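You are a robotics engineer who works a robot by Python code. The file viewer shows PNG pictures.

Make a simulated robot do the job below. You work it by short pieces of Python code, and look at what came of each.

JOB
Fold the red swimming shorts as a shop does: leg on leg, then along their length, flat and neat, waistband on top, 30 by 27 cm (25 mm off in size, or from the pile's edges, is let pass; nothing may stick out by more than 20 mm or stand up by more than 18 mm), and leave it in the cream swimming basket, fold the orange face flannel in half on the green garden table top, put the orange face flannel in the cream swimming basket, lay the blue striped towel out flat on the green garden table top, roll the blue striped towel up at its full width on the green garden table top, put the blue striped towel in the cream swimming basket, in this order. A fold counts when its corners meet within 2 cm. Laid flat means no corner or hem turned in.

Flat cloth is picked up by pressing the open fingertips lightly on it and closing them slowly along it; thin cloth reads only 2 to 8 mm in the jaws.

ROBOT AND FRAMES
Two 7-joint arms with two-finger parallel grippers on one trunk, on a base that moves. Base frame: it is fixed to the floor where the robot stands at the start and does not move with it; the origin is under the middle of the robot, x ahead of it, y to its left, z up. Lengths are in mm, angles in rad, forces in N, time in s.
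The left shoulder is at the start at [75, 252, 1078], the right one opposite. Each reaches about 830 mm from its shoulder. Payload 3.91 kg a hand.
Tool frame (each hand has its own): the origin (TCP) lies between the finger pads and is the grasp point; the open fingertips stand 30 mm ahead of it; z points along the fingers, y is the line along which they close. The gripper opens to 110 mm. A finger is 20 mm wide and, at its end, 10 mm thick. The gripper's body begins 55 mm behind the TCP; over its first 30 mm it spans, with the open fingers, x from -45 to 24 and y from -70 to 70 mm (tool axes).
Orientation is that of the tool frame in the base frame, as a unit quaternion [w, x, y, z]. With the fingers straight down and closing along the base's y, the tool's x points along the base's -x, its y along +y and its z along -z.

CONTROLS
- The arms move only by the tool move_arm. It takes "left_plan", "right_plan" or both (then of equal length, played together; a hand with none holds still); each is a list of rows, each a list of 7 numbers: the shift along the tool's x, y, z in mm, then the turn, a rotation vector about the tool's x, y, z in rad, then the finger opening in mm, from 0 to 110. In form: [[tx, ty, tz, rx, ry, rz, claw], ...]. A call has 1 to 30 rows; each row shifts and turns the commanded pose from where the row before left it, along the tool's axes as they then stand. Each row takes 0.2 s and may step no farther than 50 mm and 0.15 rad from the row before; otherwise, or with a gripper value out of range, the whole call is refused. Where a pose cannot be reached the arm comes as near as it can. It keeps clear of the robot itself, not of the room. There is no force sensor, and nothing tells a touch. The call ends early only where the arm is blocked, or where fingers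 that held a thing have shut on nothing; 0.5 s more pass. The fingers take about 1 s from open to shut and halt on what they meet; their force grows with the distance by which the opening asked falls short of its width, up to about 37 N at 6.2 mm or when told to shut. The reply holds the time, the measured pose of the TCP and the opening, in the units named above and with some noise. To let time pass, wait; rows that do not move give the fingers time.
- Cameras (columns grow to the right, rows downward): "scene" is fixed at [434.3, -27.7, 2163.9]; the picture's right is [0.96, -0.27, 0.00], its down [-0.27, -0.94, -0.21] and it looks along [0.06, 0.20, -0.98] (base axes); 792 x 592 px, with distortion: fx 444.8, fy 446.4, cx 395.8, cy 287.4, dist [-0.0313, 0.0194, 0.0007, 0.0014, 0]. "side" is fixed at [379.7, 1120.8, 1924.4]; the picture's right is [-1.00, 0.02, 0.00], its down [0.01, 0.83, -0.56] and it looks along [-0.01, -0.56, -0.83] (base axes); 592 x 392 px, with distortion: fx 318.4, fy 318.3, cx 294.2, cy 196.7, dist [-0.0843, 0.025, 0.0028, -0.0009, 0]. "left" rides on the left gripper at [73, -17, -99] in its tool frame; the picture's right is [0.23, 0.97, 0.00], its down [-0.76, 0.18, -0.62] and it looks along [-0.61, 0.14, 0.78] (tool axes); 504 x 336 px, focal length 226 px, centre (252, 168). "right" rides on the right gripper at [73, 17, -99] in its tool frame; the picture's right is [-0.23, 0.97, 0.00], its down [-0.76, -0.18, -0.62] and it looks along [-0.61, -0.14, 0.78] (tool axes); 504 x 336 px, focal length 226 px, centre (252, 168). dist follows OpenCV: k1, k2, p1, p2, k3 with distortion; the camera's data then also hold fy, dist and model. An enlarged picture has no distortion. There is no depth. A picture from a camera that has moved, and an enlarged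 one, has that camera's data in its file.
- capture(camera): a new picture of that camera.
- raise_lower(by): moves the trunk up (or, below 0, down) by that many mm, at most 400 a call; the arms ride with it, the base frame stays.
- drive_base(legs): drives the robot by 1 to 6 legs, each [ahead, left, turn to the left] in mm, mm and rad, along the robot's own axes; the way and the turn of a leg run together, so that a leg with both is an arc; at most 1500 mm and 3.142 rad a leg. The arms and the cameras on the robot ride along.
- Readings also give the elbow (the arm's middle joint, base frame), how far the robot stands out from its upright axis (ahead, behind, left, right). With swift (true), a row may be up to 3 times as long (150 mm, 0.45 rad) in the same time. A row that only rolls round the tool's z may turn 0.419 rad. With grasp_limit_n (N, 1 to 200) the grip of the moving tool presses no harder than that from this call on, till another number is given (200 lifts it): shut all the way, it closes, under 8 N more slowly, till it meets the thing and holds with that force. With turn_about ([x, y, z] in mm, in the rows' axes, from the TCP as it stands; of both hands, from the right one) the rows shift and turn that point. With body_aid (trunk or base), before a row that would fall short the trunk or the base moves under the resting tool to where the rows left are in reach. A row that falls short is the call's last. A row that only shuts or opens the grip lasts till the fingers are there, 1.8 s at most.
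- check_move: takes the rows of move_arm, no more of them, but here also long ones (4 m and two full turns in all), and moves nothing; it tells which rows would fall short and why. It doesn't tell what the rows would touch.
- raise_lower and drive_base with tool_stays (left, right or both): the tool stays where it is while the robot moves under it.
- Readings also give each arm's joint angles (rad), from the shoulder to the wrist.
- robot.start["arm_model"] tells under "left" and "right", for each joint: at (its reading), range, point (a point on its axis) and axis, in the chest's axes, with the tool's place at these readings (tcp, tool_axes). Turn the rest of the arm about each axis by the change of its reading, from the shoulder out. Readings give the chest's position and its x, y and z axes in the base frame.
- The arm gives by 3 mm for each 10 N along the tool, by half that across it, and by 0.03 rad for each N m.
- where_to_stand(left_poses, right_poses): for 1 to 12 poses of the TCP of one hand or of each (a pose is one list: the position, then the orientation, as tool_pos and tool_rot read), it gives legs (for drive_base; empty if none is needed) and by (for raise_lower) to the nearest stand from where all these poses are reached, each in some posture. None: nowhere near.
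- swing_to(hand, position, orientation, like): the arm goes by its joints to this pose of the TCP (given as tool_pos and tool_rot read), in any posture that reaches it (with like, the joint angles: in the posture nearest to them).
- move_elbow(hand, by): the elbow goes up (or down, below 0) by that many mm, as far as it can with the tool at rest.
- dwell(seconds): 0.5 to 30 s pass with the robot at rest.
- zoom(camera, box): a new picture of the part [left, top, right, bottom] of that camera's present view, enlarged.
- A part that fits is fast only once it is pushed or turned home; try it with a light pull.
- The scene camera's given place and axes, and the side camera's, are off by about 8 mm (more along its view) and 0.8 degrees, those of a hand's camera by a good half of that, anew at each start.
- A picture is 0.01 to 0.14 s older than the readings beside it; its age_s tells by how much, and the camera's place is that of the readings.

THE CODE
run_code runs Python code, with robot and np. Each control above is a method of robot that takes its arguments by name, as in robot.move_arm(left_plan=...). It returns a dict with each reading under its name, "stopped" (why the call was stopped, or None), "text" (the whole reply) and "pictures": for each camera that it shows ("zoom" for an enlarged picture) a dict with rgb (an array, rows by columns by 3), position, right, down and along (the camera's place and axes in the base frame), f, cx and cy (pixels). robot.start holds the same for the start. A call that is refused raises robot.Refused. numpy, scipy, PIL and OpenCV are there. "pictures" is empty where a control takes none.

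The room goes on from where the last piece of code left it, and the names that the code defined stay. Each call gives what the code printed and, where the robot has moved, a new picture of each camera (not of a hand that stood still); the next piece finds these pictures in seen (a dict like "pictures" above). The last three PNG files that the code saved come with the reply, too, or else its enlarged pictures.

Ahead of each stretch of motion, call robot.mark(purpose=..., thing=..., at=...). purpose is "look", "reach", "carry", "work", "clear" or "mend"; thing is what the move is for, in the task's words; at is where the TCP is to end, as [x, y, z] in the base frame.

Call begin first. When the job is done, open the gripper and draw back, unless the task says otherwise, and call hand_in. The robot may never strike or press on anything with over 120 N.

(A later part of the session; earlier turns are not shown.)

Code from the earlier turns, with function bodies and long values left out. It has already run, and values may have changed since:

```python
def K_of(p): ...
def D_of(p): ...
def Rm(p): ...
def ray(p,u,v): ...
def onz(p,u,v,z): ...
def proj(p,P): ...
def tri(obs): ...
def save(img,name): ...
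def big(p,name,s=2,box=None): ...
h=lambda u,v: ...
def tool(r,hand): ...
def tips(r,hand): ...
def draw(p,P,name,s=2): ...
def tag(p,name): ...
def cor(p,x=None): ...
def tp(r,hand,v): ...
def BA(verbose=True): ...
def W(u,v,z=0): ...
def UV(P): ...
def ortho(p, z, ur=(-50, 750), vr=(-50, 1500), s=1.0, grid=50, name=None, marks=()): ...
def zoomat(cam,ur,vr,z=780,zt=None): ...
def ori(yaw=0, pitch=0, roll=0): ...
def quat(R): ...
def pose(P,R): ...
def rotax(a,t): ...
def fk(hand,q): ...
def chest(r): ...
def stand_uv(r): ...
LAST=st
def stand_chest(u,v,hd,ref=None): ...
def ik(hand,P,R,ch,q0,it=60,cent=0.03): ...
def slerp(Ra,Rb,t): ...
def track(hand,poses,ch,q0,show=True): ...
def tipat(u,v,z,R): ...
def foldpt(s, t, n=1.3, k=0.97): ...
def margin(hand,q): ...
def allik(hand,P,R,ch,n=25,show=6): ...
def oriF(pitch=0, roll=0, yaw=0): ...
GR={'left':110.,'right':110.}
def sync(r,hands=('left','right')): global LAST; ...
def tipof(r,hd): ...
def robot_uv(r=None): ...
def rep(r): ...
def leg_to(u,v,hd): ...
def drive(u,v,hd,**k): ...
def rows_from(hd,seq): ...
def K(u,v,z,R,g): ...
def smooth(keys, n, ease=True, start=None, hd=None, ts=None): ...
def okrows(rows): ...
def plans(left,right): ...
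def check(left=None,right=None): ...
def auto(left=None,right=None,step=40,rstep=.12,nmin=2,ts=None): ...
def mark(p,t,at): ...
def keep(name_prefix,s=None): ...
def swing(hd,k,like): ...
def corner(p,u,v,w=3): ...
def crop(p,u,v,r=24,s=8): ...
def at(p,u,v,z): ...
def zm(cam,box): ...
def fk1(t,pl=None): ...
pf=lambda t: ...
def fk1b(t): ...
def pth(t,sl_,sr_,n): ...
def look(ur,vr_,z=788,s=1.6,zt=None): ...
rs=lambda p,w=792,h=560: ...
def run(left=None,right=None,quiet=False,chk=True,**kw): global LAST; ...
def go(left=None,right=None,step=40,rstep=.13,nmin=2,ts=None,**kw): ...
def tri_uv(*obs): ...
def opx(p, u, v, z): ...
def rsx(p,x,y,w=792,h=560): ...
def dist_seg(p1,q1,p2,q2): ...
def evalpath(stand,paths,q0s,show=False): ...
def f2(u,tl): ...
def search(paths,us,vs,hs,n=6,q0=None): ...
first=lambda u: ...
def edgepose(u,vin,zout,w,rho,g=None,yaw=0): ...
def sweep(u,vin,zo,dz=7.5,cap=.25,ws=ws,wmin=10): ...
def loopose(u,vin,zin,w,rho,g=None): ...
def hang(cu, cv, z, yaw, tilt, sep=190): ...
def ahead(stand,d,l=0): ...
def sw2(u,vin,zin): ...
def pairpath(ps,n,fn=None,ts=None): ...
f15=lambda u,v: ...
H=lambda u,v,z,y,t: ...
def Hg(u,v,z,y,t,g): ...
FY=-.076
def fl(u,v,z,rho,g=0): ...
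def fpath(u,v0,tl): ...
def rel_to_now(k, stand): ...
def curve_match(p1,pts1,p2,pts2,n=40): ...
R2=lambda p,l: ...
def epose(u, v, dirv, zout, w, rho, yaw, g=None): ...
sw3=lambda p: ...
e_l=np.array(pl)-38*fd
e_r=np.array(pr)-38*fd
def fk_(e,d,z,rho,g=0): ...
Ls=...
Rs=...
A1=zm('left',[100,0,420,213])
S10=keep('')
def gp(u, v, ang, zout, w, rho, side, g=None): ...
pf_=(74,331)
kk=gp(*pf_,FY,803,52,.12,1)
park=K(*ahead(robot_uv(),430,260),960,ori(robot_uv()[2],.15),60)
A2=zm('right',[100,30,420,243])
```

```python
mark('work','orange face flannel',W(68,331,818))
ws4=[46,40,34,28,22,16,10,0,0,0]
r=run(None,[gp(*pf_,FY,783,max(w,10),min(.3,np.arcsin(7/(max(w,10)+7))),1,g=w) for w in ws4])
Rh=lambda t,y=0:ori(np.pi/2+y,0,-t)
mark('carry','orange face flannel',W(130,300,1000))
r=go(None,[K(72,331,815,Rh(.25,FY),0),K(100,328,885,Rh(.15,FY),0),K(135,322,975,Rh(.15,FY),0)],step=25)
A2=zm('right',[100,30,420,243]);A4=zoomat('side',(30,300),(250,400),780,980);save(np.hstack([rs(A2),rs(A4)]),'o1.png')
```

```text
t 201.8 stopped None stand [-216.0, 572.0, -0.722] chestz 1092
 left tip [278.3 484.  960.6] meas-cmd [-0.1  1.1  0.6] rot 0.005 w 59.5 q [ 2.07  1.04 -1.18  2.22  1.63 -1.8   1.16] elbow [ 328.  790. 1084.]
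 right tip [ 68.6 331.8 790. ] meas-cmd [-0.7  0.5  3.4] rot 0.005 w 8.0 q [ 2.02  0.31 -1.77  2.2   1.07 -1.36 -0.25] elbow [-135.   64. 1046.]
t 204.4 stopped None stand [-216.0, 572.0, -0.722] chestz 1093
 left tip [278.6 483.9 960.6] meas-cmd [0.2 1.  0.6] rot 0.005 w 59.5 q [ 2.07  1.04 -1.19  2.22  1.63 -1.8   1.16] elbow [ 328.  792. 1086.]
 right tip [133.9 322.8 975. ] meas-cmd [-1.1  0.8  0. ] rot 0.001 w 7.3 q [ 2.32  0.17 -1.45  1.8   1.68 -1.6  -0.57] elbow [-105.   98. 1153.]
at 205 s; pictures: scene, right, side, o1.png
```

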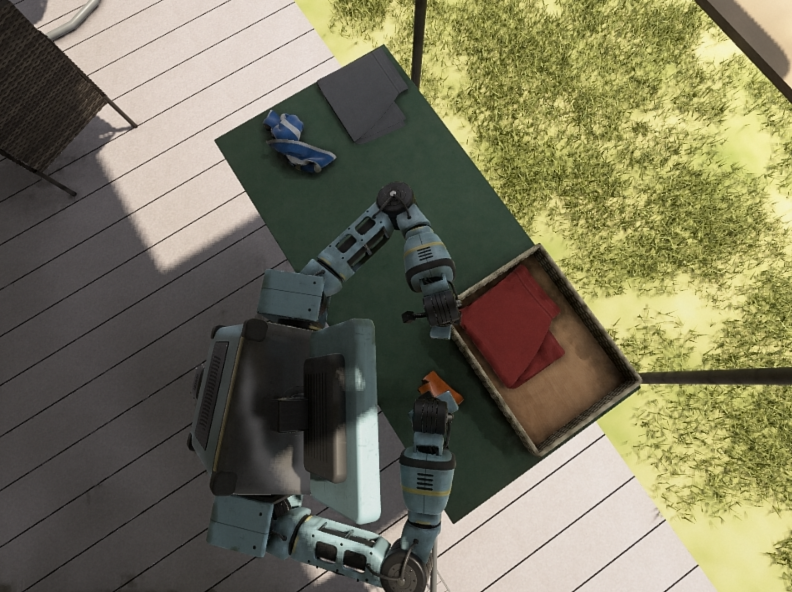

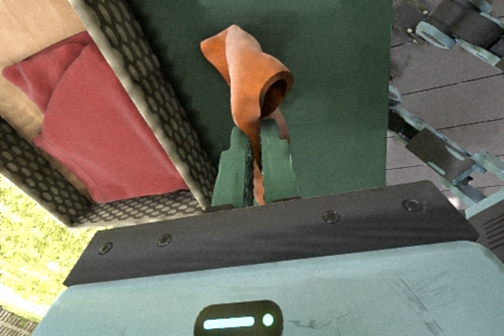

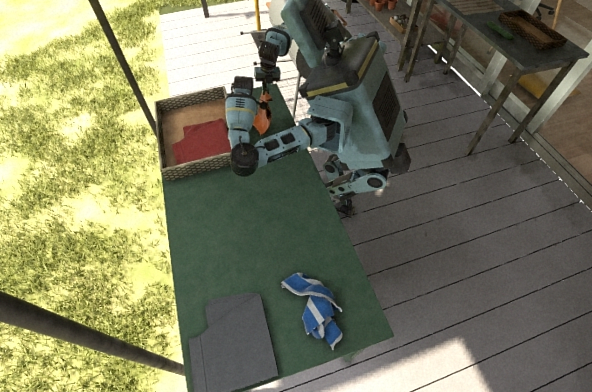

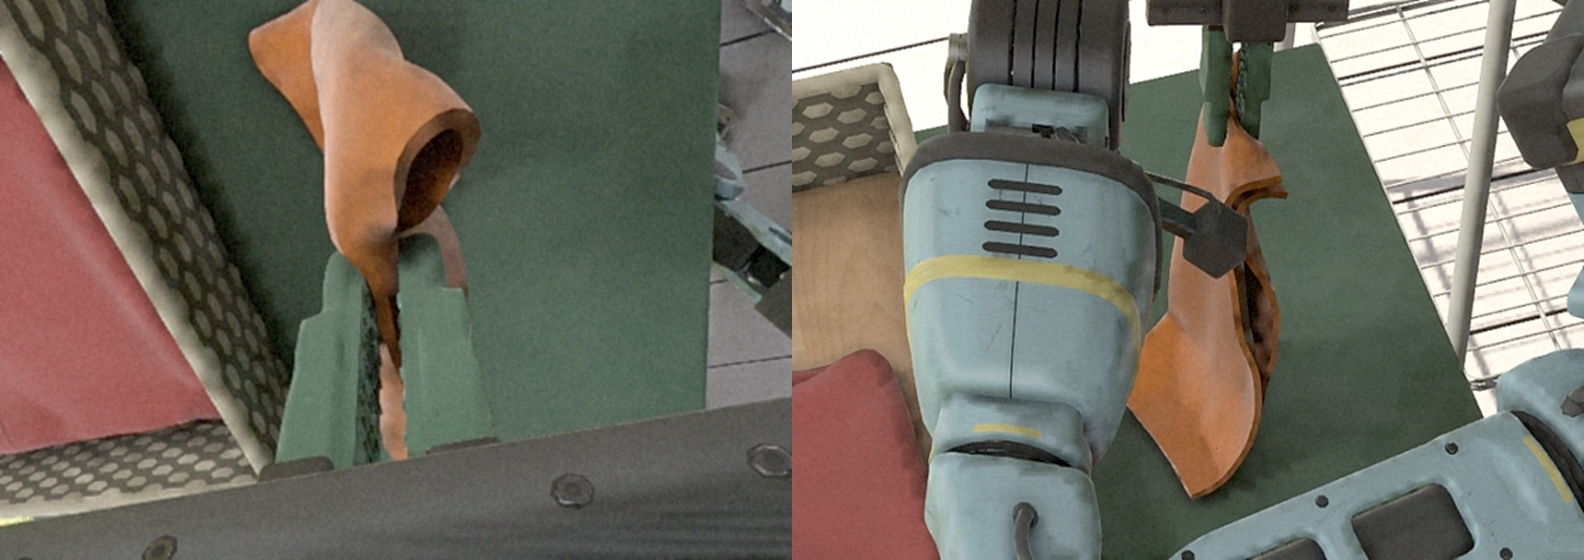

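```python
mark('carry','orange face flannel',W(620,125,1060))
r=go(None,[K(150,300,1040,Rh(.2,-.15),0),K(160,250,1110,Rh(.35,-.45),0)],step=28)
r=drive(-125,385,0)
r=go(None,[K(520,190,1110,Rh(.45,.05),0),K(615,130,1090,Rh(.5),0),K(625,126,1040,Rh(.5),0)],step=32)
A3=zoomat('scene',(480,700),(30,260),780,1040);A4=zoomat('side',(480,700),(30,260),780,1040);save(np.hstack([rs(A3),rs(A4)]),'o1.png')
```

```text
t 206.9 stopped None stand [-216.0, 572.0, -0.722] chestz 1090
 left tip [278.5 483.8 960.7] meas-cmd [0.1 0.9 0.7] rot 0.005 w 59.5 q [ 2.08  1.04 -1.19  2.22  1.63 -1.8   1.16] elbow [ 328.  790. 1084.]
 right tip [ 158.4  250.5 1110.1] meas-cmd [-1.5  0.5  0.1] rot 0.001 w 7.3 q [ 2.55  0.24 -1.37  1.62  1.7  -1.7  -0.42] elbow [-140.  100. 1225.]
t 209.8 stopped None stand [-130.0, 382.0, -0.01] chestz 1090
 left tip [301.  643.1 960.7] meas-cmd [0. 0. 0.] rot 0.000 w 59.5 q [ 2.08  1.04 -1.19  2.22  1.63 -1.8   1.16] elbow [ 137.  907. 1084.]
 right tip [ 363.4  388.4 1110.1] meas-cmd [0. 0. 0.] rot 0.000 w 7.3 q [ 2.55  0.24 -1.37  1.62  1.7  -1.7  -0.42] elbow [ 236.   79. 1225.]
t 214.9 stopped None stand [-130.0, 382.0, -0.01] chestz 1090
 left tip [300.9 643.3 960.8] meas-cmd [-0.1  0.3  0.1] rot 0.003 w 59.5 q [ 2.08  1.04 -1.19  2.22  1.63 -1.8   1.16] elbow [ 137.  907. 1084.]
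 right tip [ 624.8  126.7 1040.7] meas-cmd [-0.2  0.7  0.7] rot 0.004 w 7.0 q [ 2.34  0.44 -1.49  0.92  1.4  -1.39 -1.09] elbow [ 243.   15. 1153.]
at 215 s; pictures: scene, right, left, side, o1.png
```

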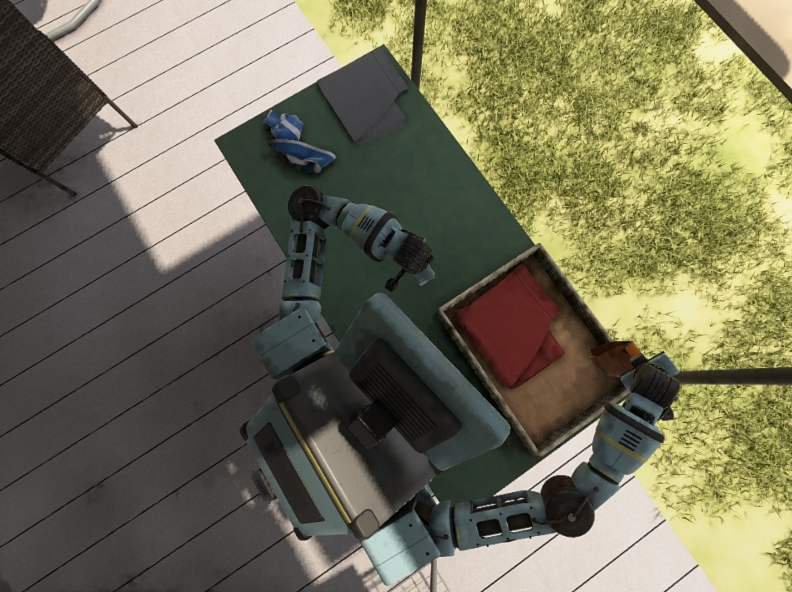

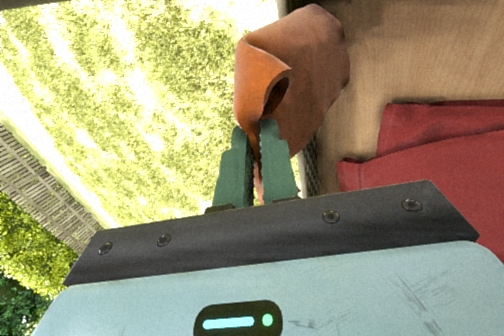

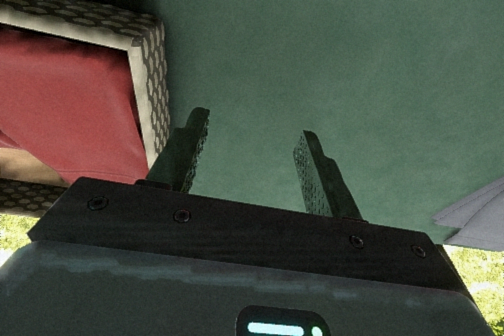

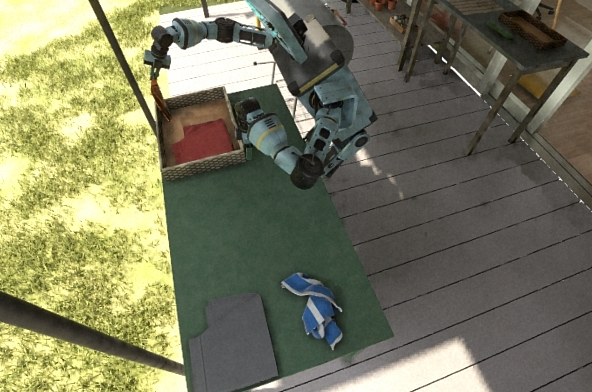

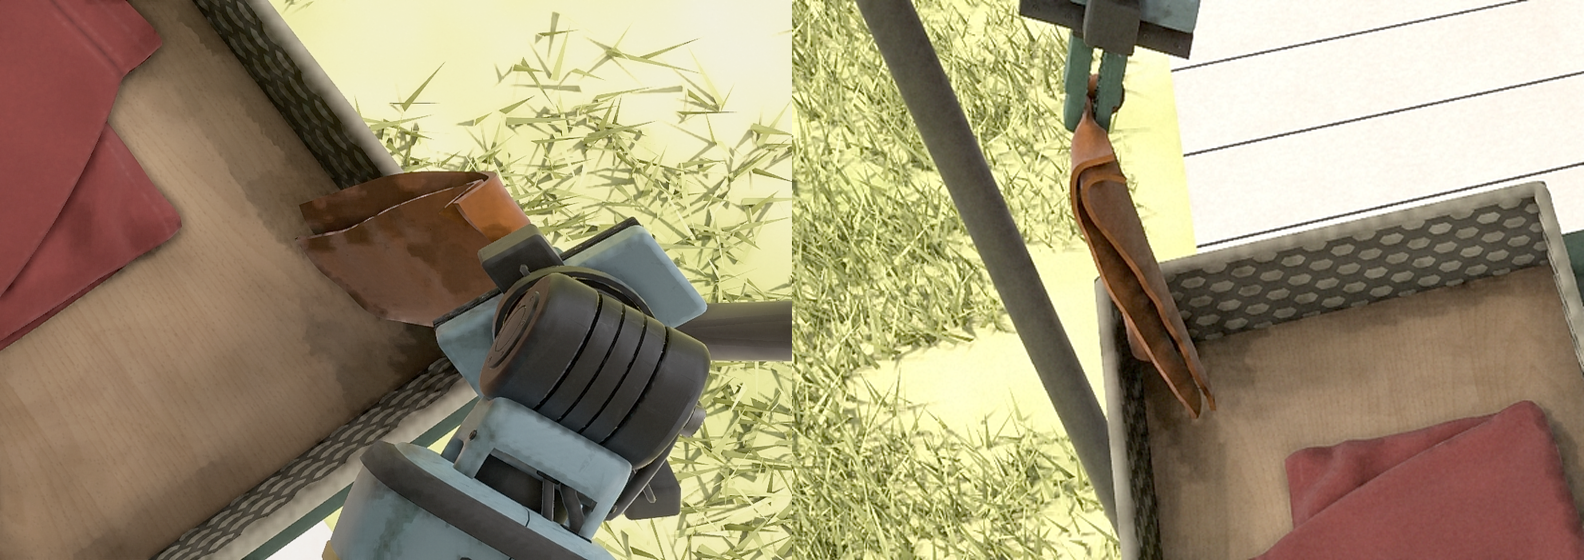

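```python
import inspect
print(robot_uv(), tipof(LAST,'right'), UV(tipof(LAST,'right')) if len(tipof(LAST,'right'))==3 else '', GR)
```

```text
(np.float64(-130.0), np.float64(382.0), np.float64(-0.01)) [ 624.75190234  126.69117434 1040.65484822] [ 307.97566171  513.21609085 1040.65484822] {'left': np.float64(60.0), 'right': np.float64(0.0)}
at 215 s; pictures: none, as the robot has not moved
```

```python
zs=zoomat('scene',(250,750),(-50,560),780,1060); zd=zoomat('side',(250,750),(-50,560),780,1060)
big(zs,'o1.png',1.5); big(zd,'o2.png',2)
pr=robot.capture(camera='right')['pictures']['right']; big(pr,'o3.png',2)
```

```text
at 215 s; pictures: o1.png, o2.png, o3.png
```

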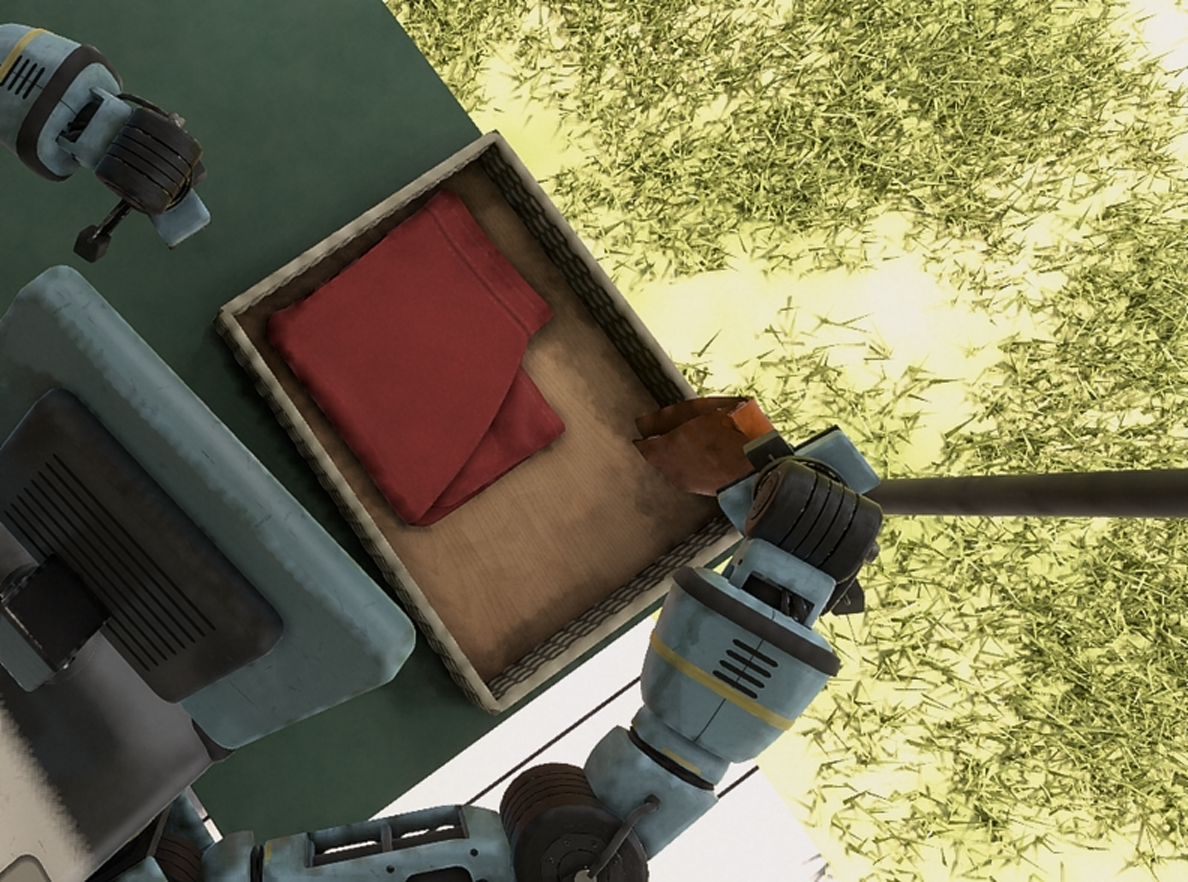

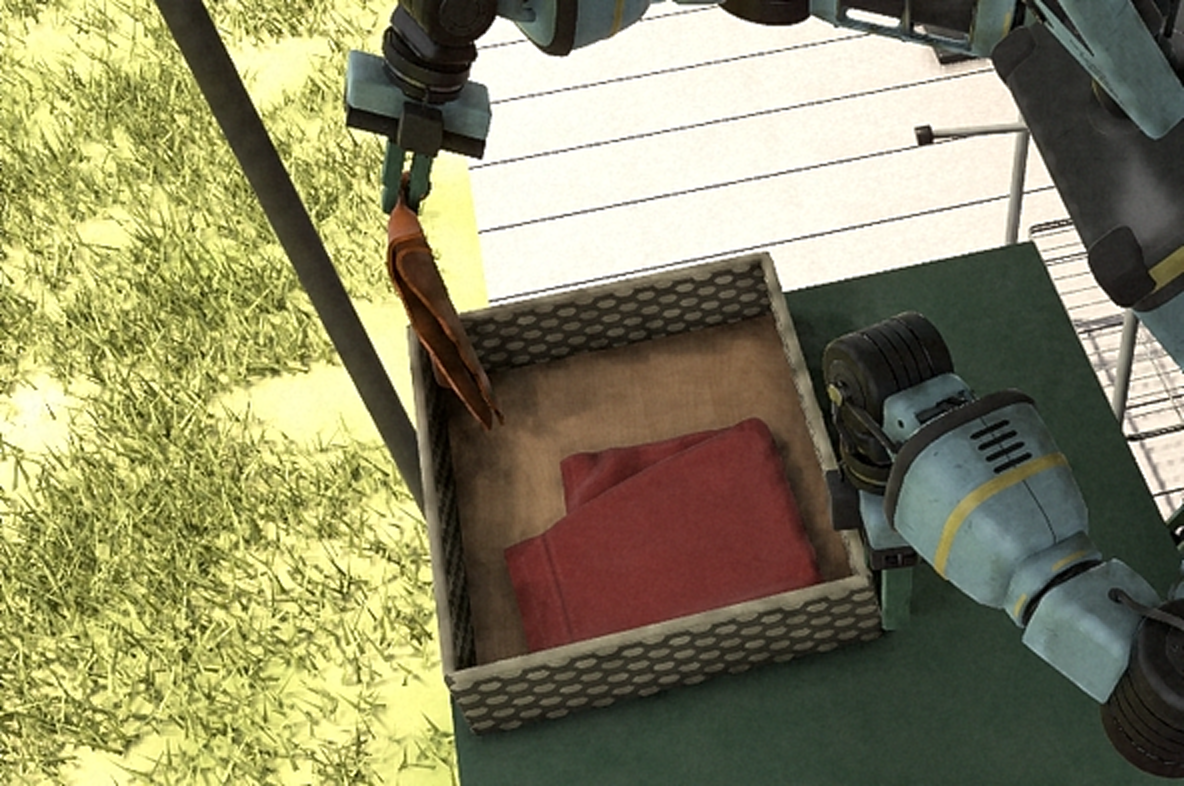

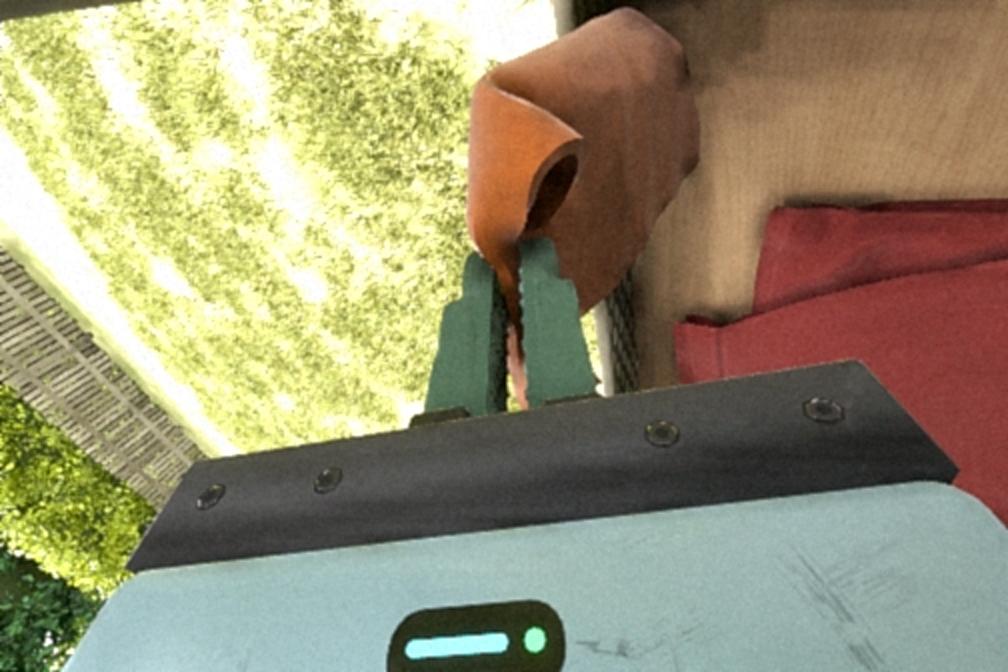

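```python
mark('carry','orange face flannel',W(400,125,806))
go(None,[K(616,126,1008,Rh(.5),0),K(570,125,968,Rh(.5),0),K(505,125,912,Rh(.48),0)],step=18)
zs=zoomat('scene',(250,750),(-50,560),780,960); zd=zoomat('side',(250,750),(-50,560),780,960)
big(zs,'o1.png',1.5); big(zd,'o2.png',2)
pr=robot.capture(camera='right')['pictures']['right']; big(pr,'o3.png',2)
```

```text
t 218.5 stopped None stand [-130.0, 382.0, -0.01] chestz 1089
 left tip [300.9 643.1 960.8] meas-cmd [-0.2  0.1  0.1] rot 0.002 w 59.5 q [ 2.08  1.04 -1.18  2.22  1.64 -1.8   1.16] elbow [ 137.  907. 1083.]
 right tip [505.6 124.6 912.7] meas-cmd [ 0.5 -0.5  0.7] rot 0.005 w 7.0 q [ 2.17  0.82 -1.56  1.71  1.24 -1.31 -0.65] elbow [ 186.  -94. 1093.]
at 219 s; pictures: scene, right, side, o1.png, o2.png, o3.png
```

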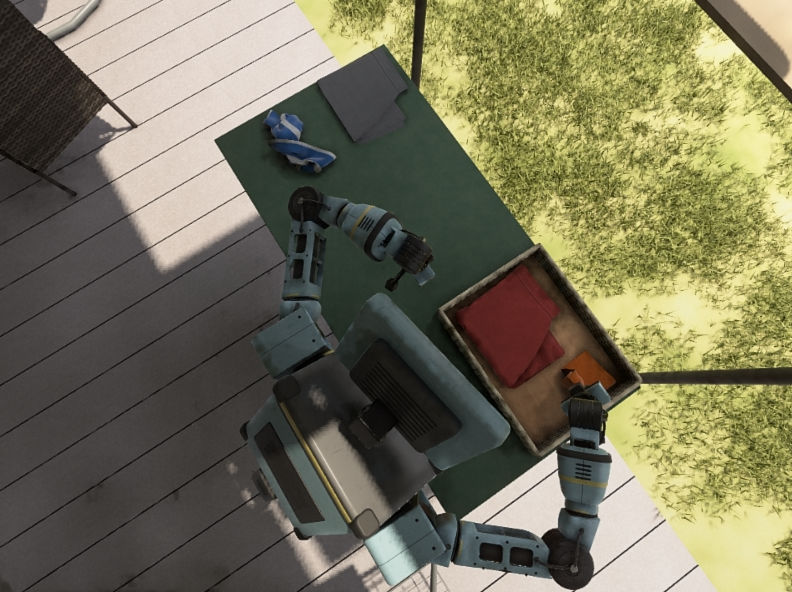

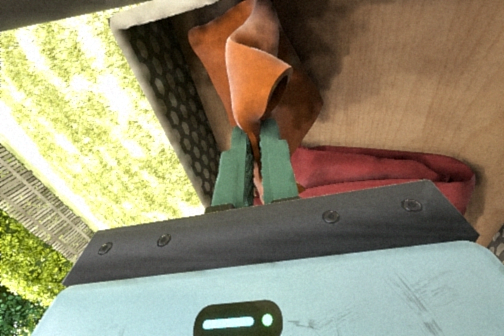

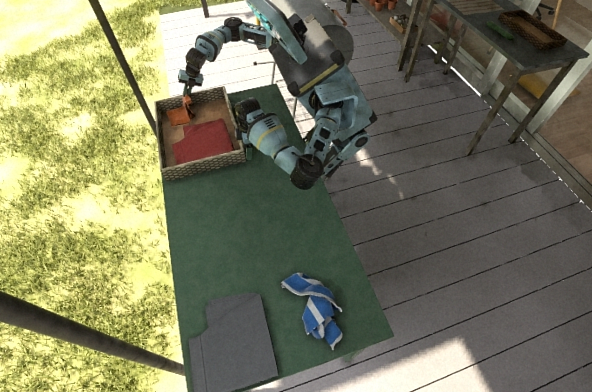

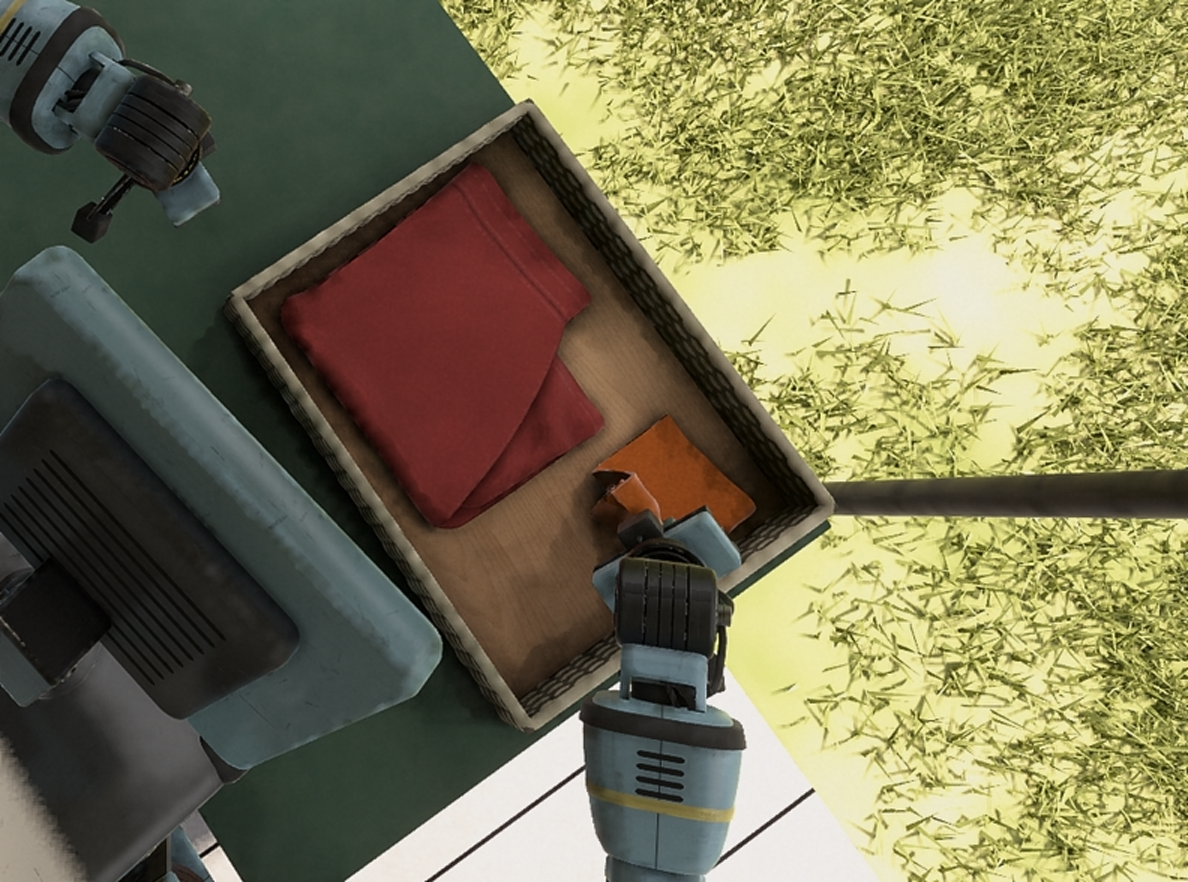

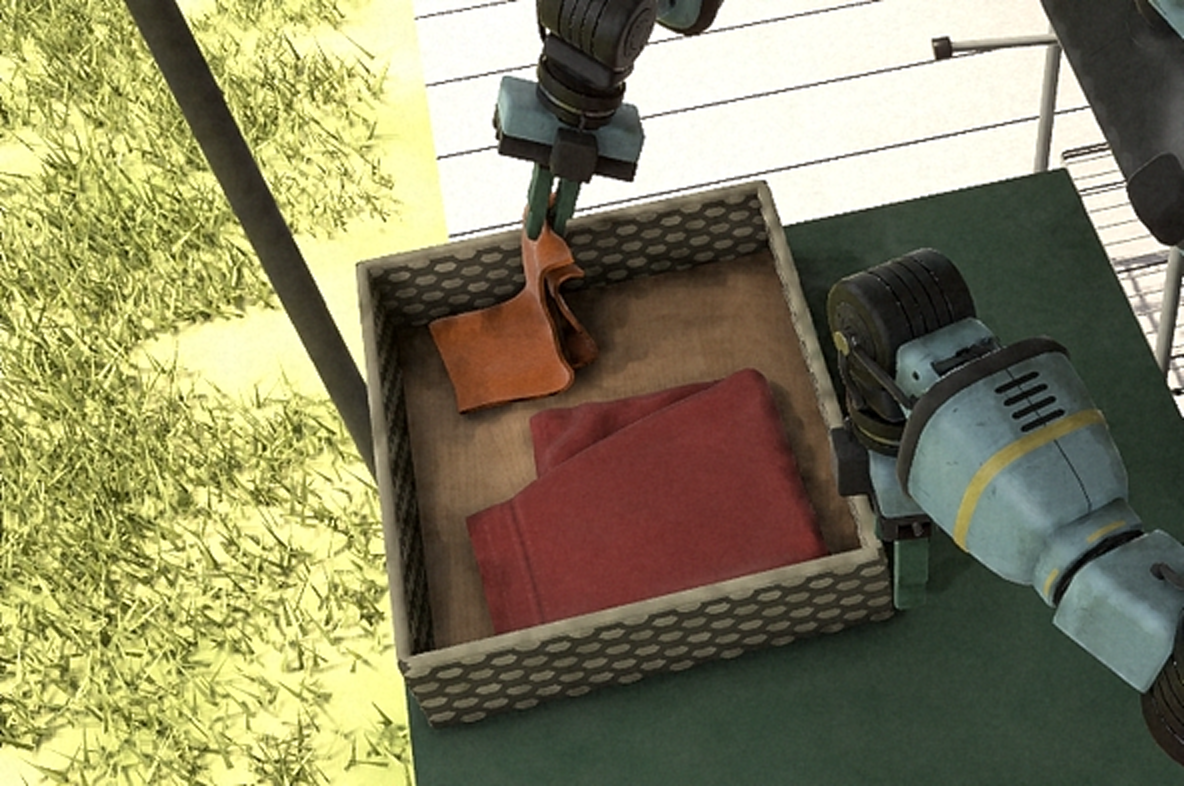

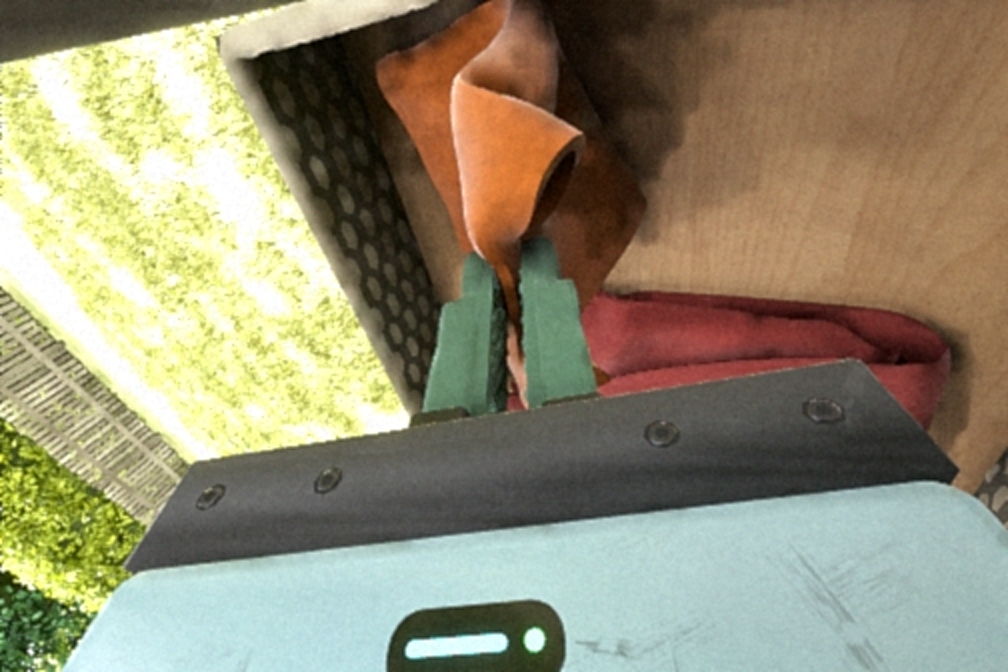

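```python
ortho(zs,792,(300,700),(0,330),2.2,name='o1.png');ortho(zd,792,(300,700),(0,330),2.2,name='o2.png')
```

```text
at 219 s; pictures: o1.png, o2.png
```

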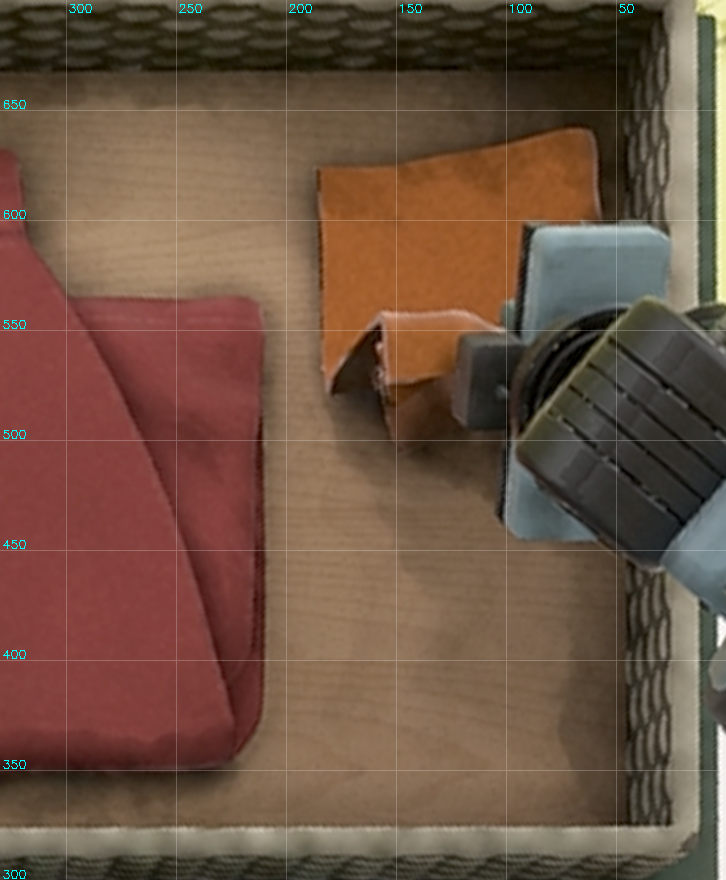

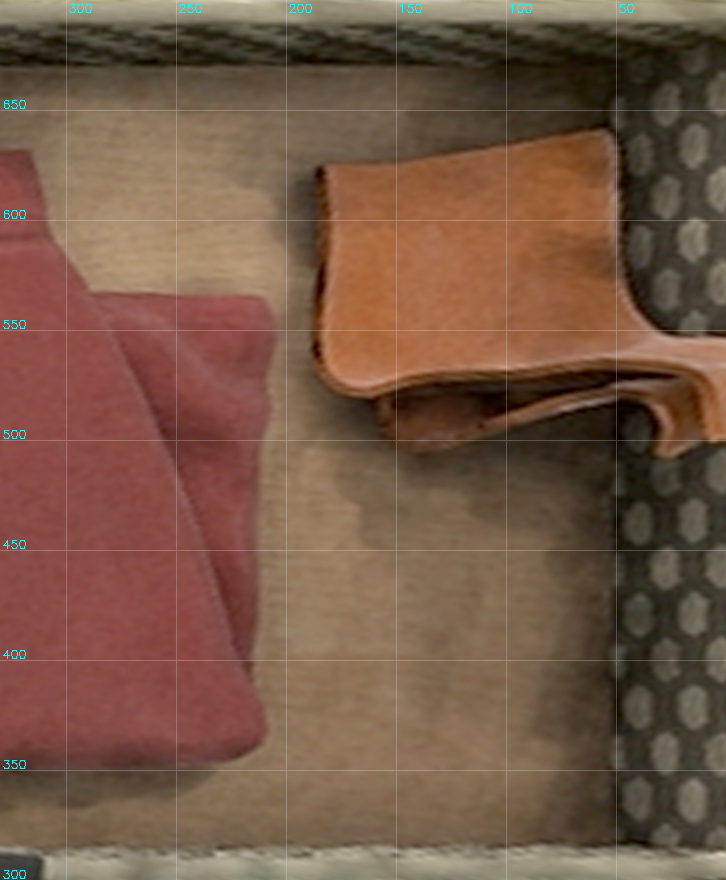

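```python
go(None,[K(455,125,864,Rh(.42),0),K(420,125,826,Rh(.32),0),K(408,125,806,Rh(.27),0)],step=16)
zs=zoomat('scene',(280,720),(0,400),780,900); zd=zoomat('side',(280,720),(0,400),780,900)
ortho(zs,794,(300,700),(0,330),2.2,name='o1.png'); big(zd,'o2.png',2)
pr=robot.capture(camera='right')['pictures']['right']; big(pr,'o3.png',2)
```

```text
t 221.8 stopped None stand [-130.0, 382.0, -0.01] chestz 1091
 left tip [300.9 643.2 960.7] meas-cmd [-0.2  0.2  0. ] rot 0.002 w 59.5 q [ 2.08  1.04 -1.19  2.22  1.63 -1.8   1.16] elbow [ 136.  908. 1085.]
 right tip [409.  124.7 807.1] meas-cmd [ 1.  -0.4  1.1] rot 0.003 w 7.0 q [ 2.04  0.92 -1.66  1.92  1.24 -1.3  -0.52] elbow [ 162. -117. 1060.]
at 222 s; pictures: scene, right, side, o1.png, o2.png, o3.png
```

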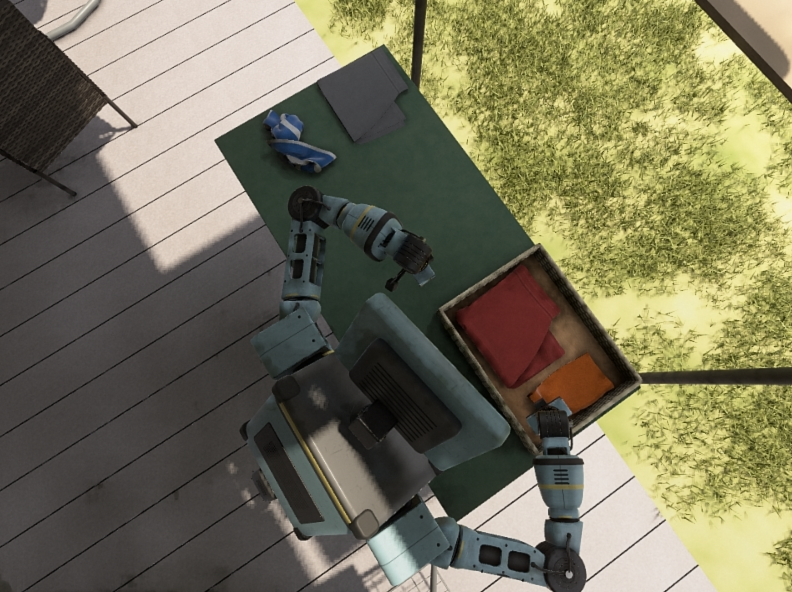

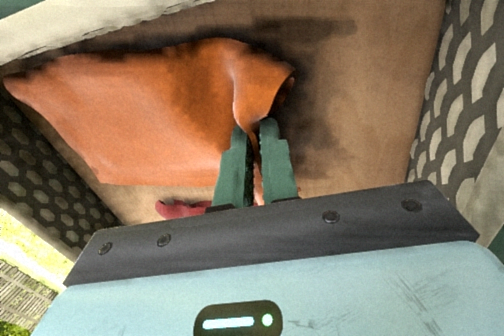

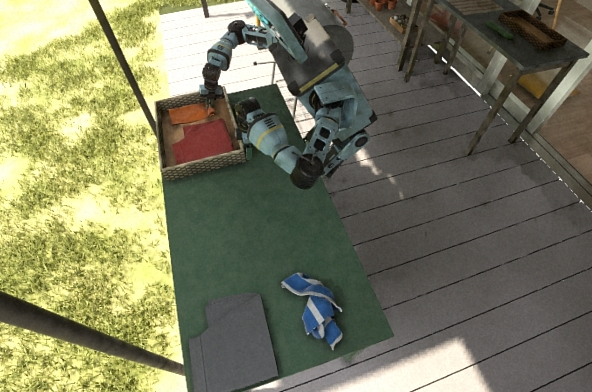

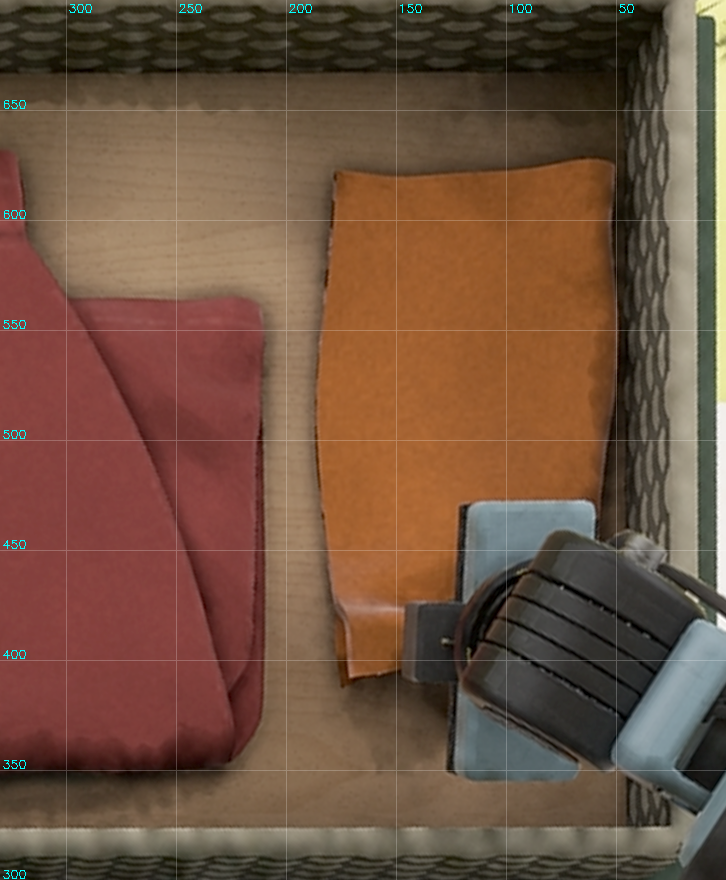

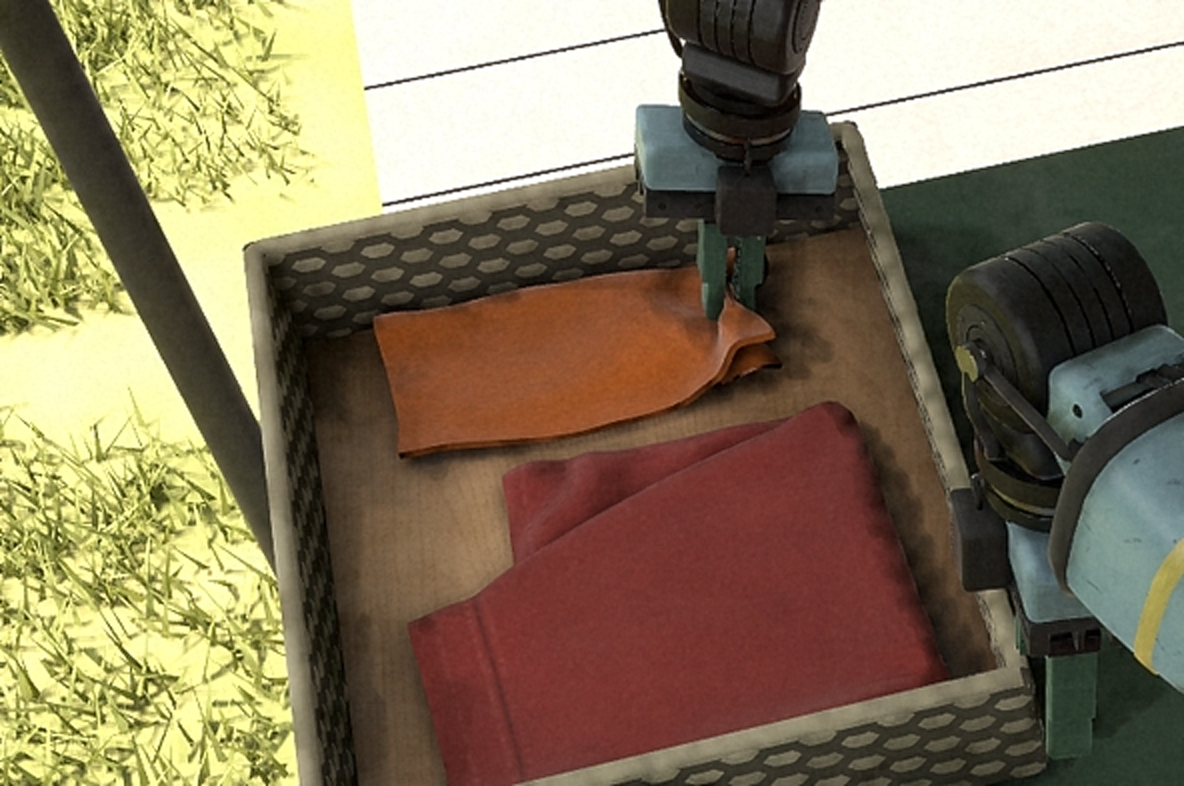

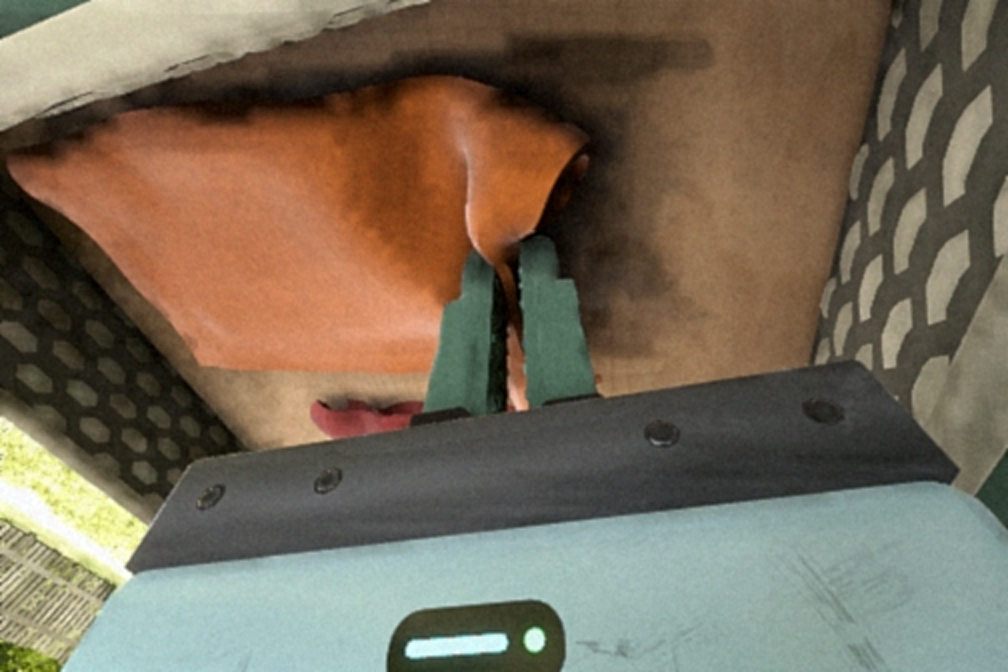

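```python
mark('clear','orange face flannel',W(370,125,930))
run(None,[K(405,125,805,Rh(.26),14),K(401,125,805,Rh(.25),22),K(399,125,805,Rh(.24),26),K(399,125,805,Rh(.24),26)]+
 smooth([K(380,125,804,Rh(.15),26),K(362,125,805,Rh(.08),26),K(358,125,830,Rh(.05),26),K(350,135,930,Rh(.05),30)],11,start=K(399,125,805,Rh(.24),26),ts=[.25,.5,.68,1]))
zs=zoomat('scene',(280,720),(0,400),780,900); zd=zoomat('side',(280,720),(0,400),780,900)
ortho(zs,794,(300,700),(0,330),2.2,name='o1.png'); big(zd,'o2.png',2)
pr=robot.capture(camera='right')['pictures']['right']; big(pr,'o3.png',2)
```

```text
t 225.3 stopped None stand [-130.0, 382.0, -0.01] chestz 1094
 left tip [300.9 643.2 960.7] meas-cmd [-0.2  0.2  0. ] rot 0.002 w 59.5 q [ 2.07  1.05 -1.19  2.22  1.62 -1.79  1.16] elbow [ 137.  908. 1087.]
 right tip [350.7 134.6 930.5] meas-cmd [ 0.7 -0.2  0.5] rot 0.006 w 28.7 q [ 2.23  0.91 -1.51  1.96  1.65 -1.66 -0.52] elbow [ 163. -115. 1112.]
at 225 s; pictures: scene, right, side, o1.png, o2.png, o3.png
```

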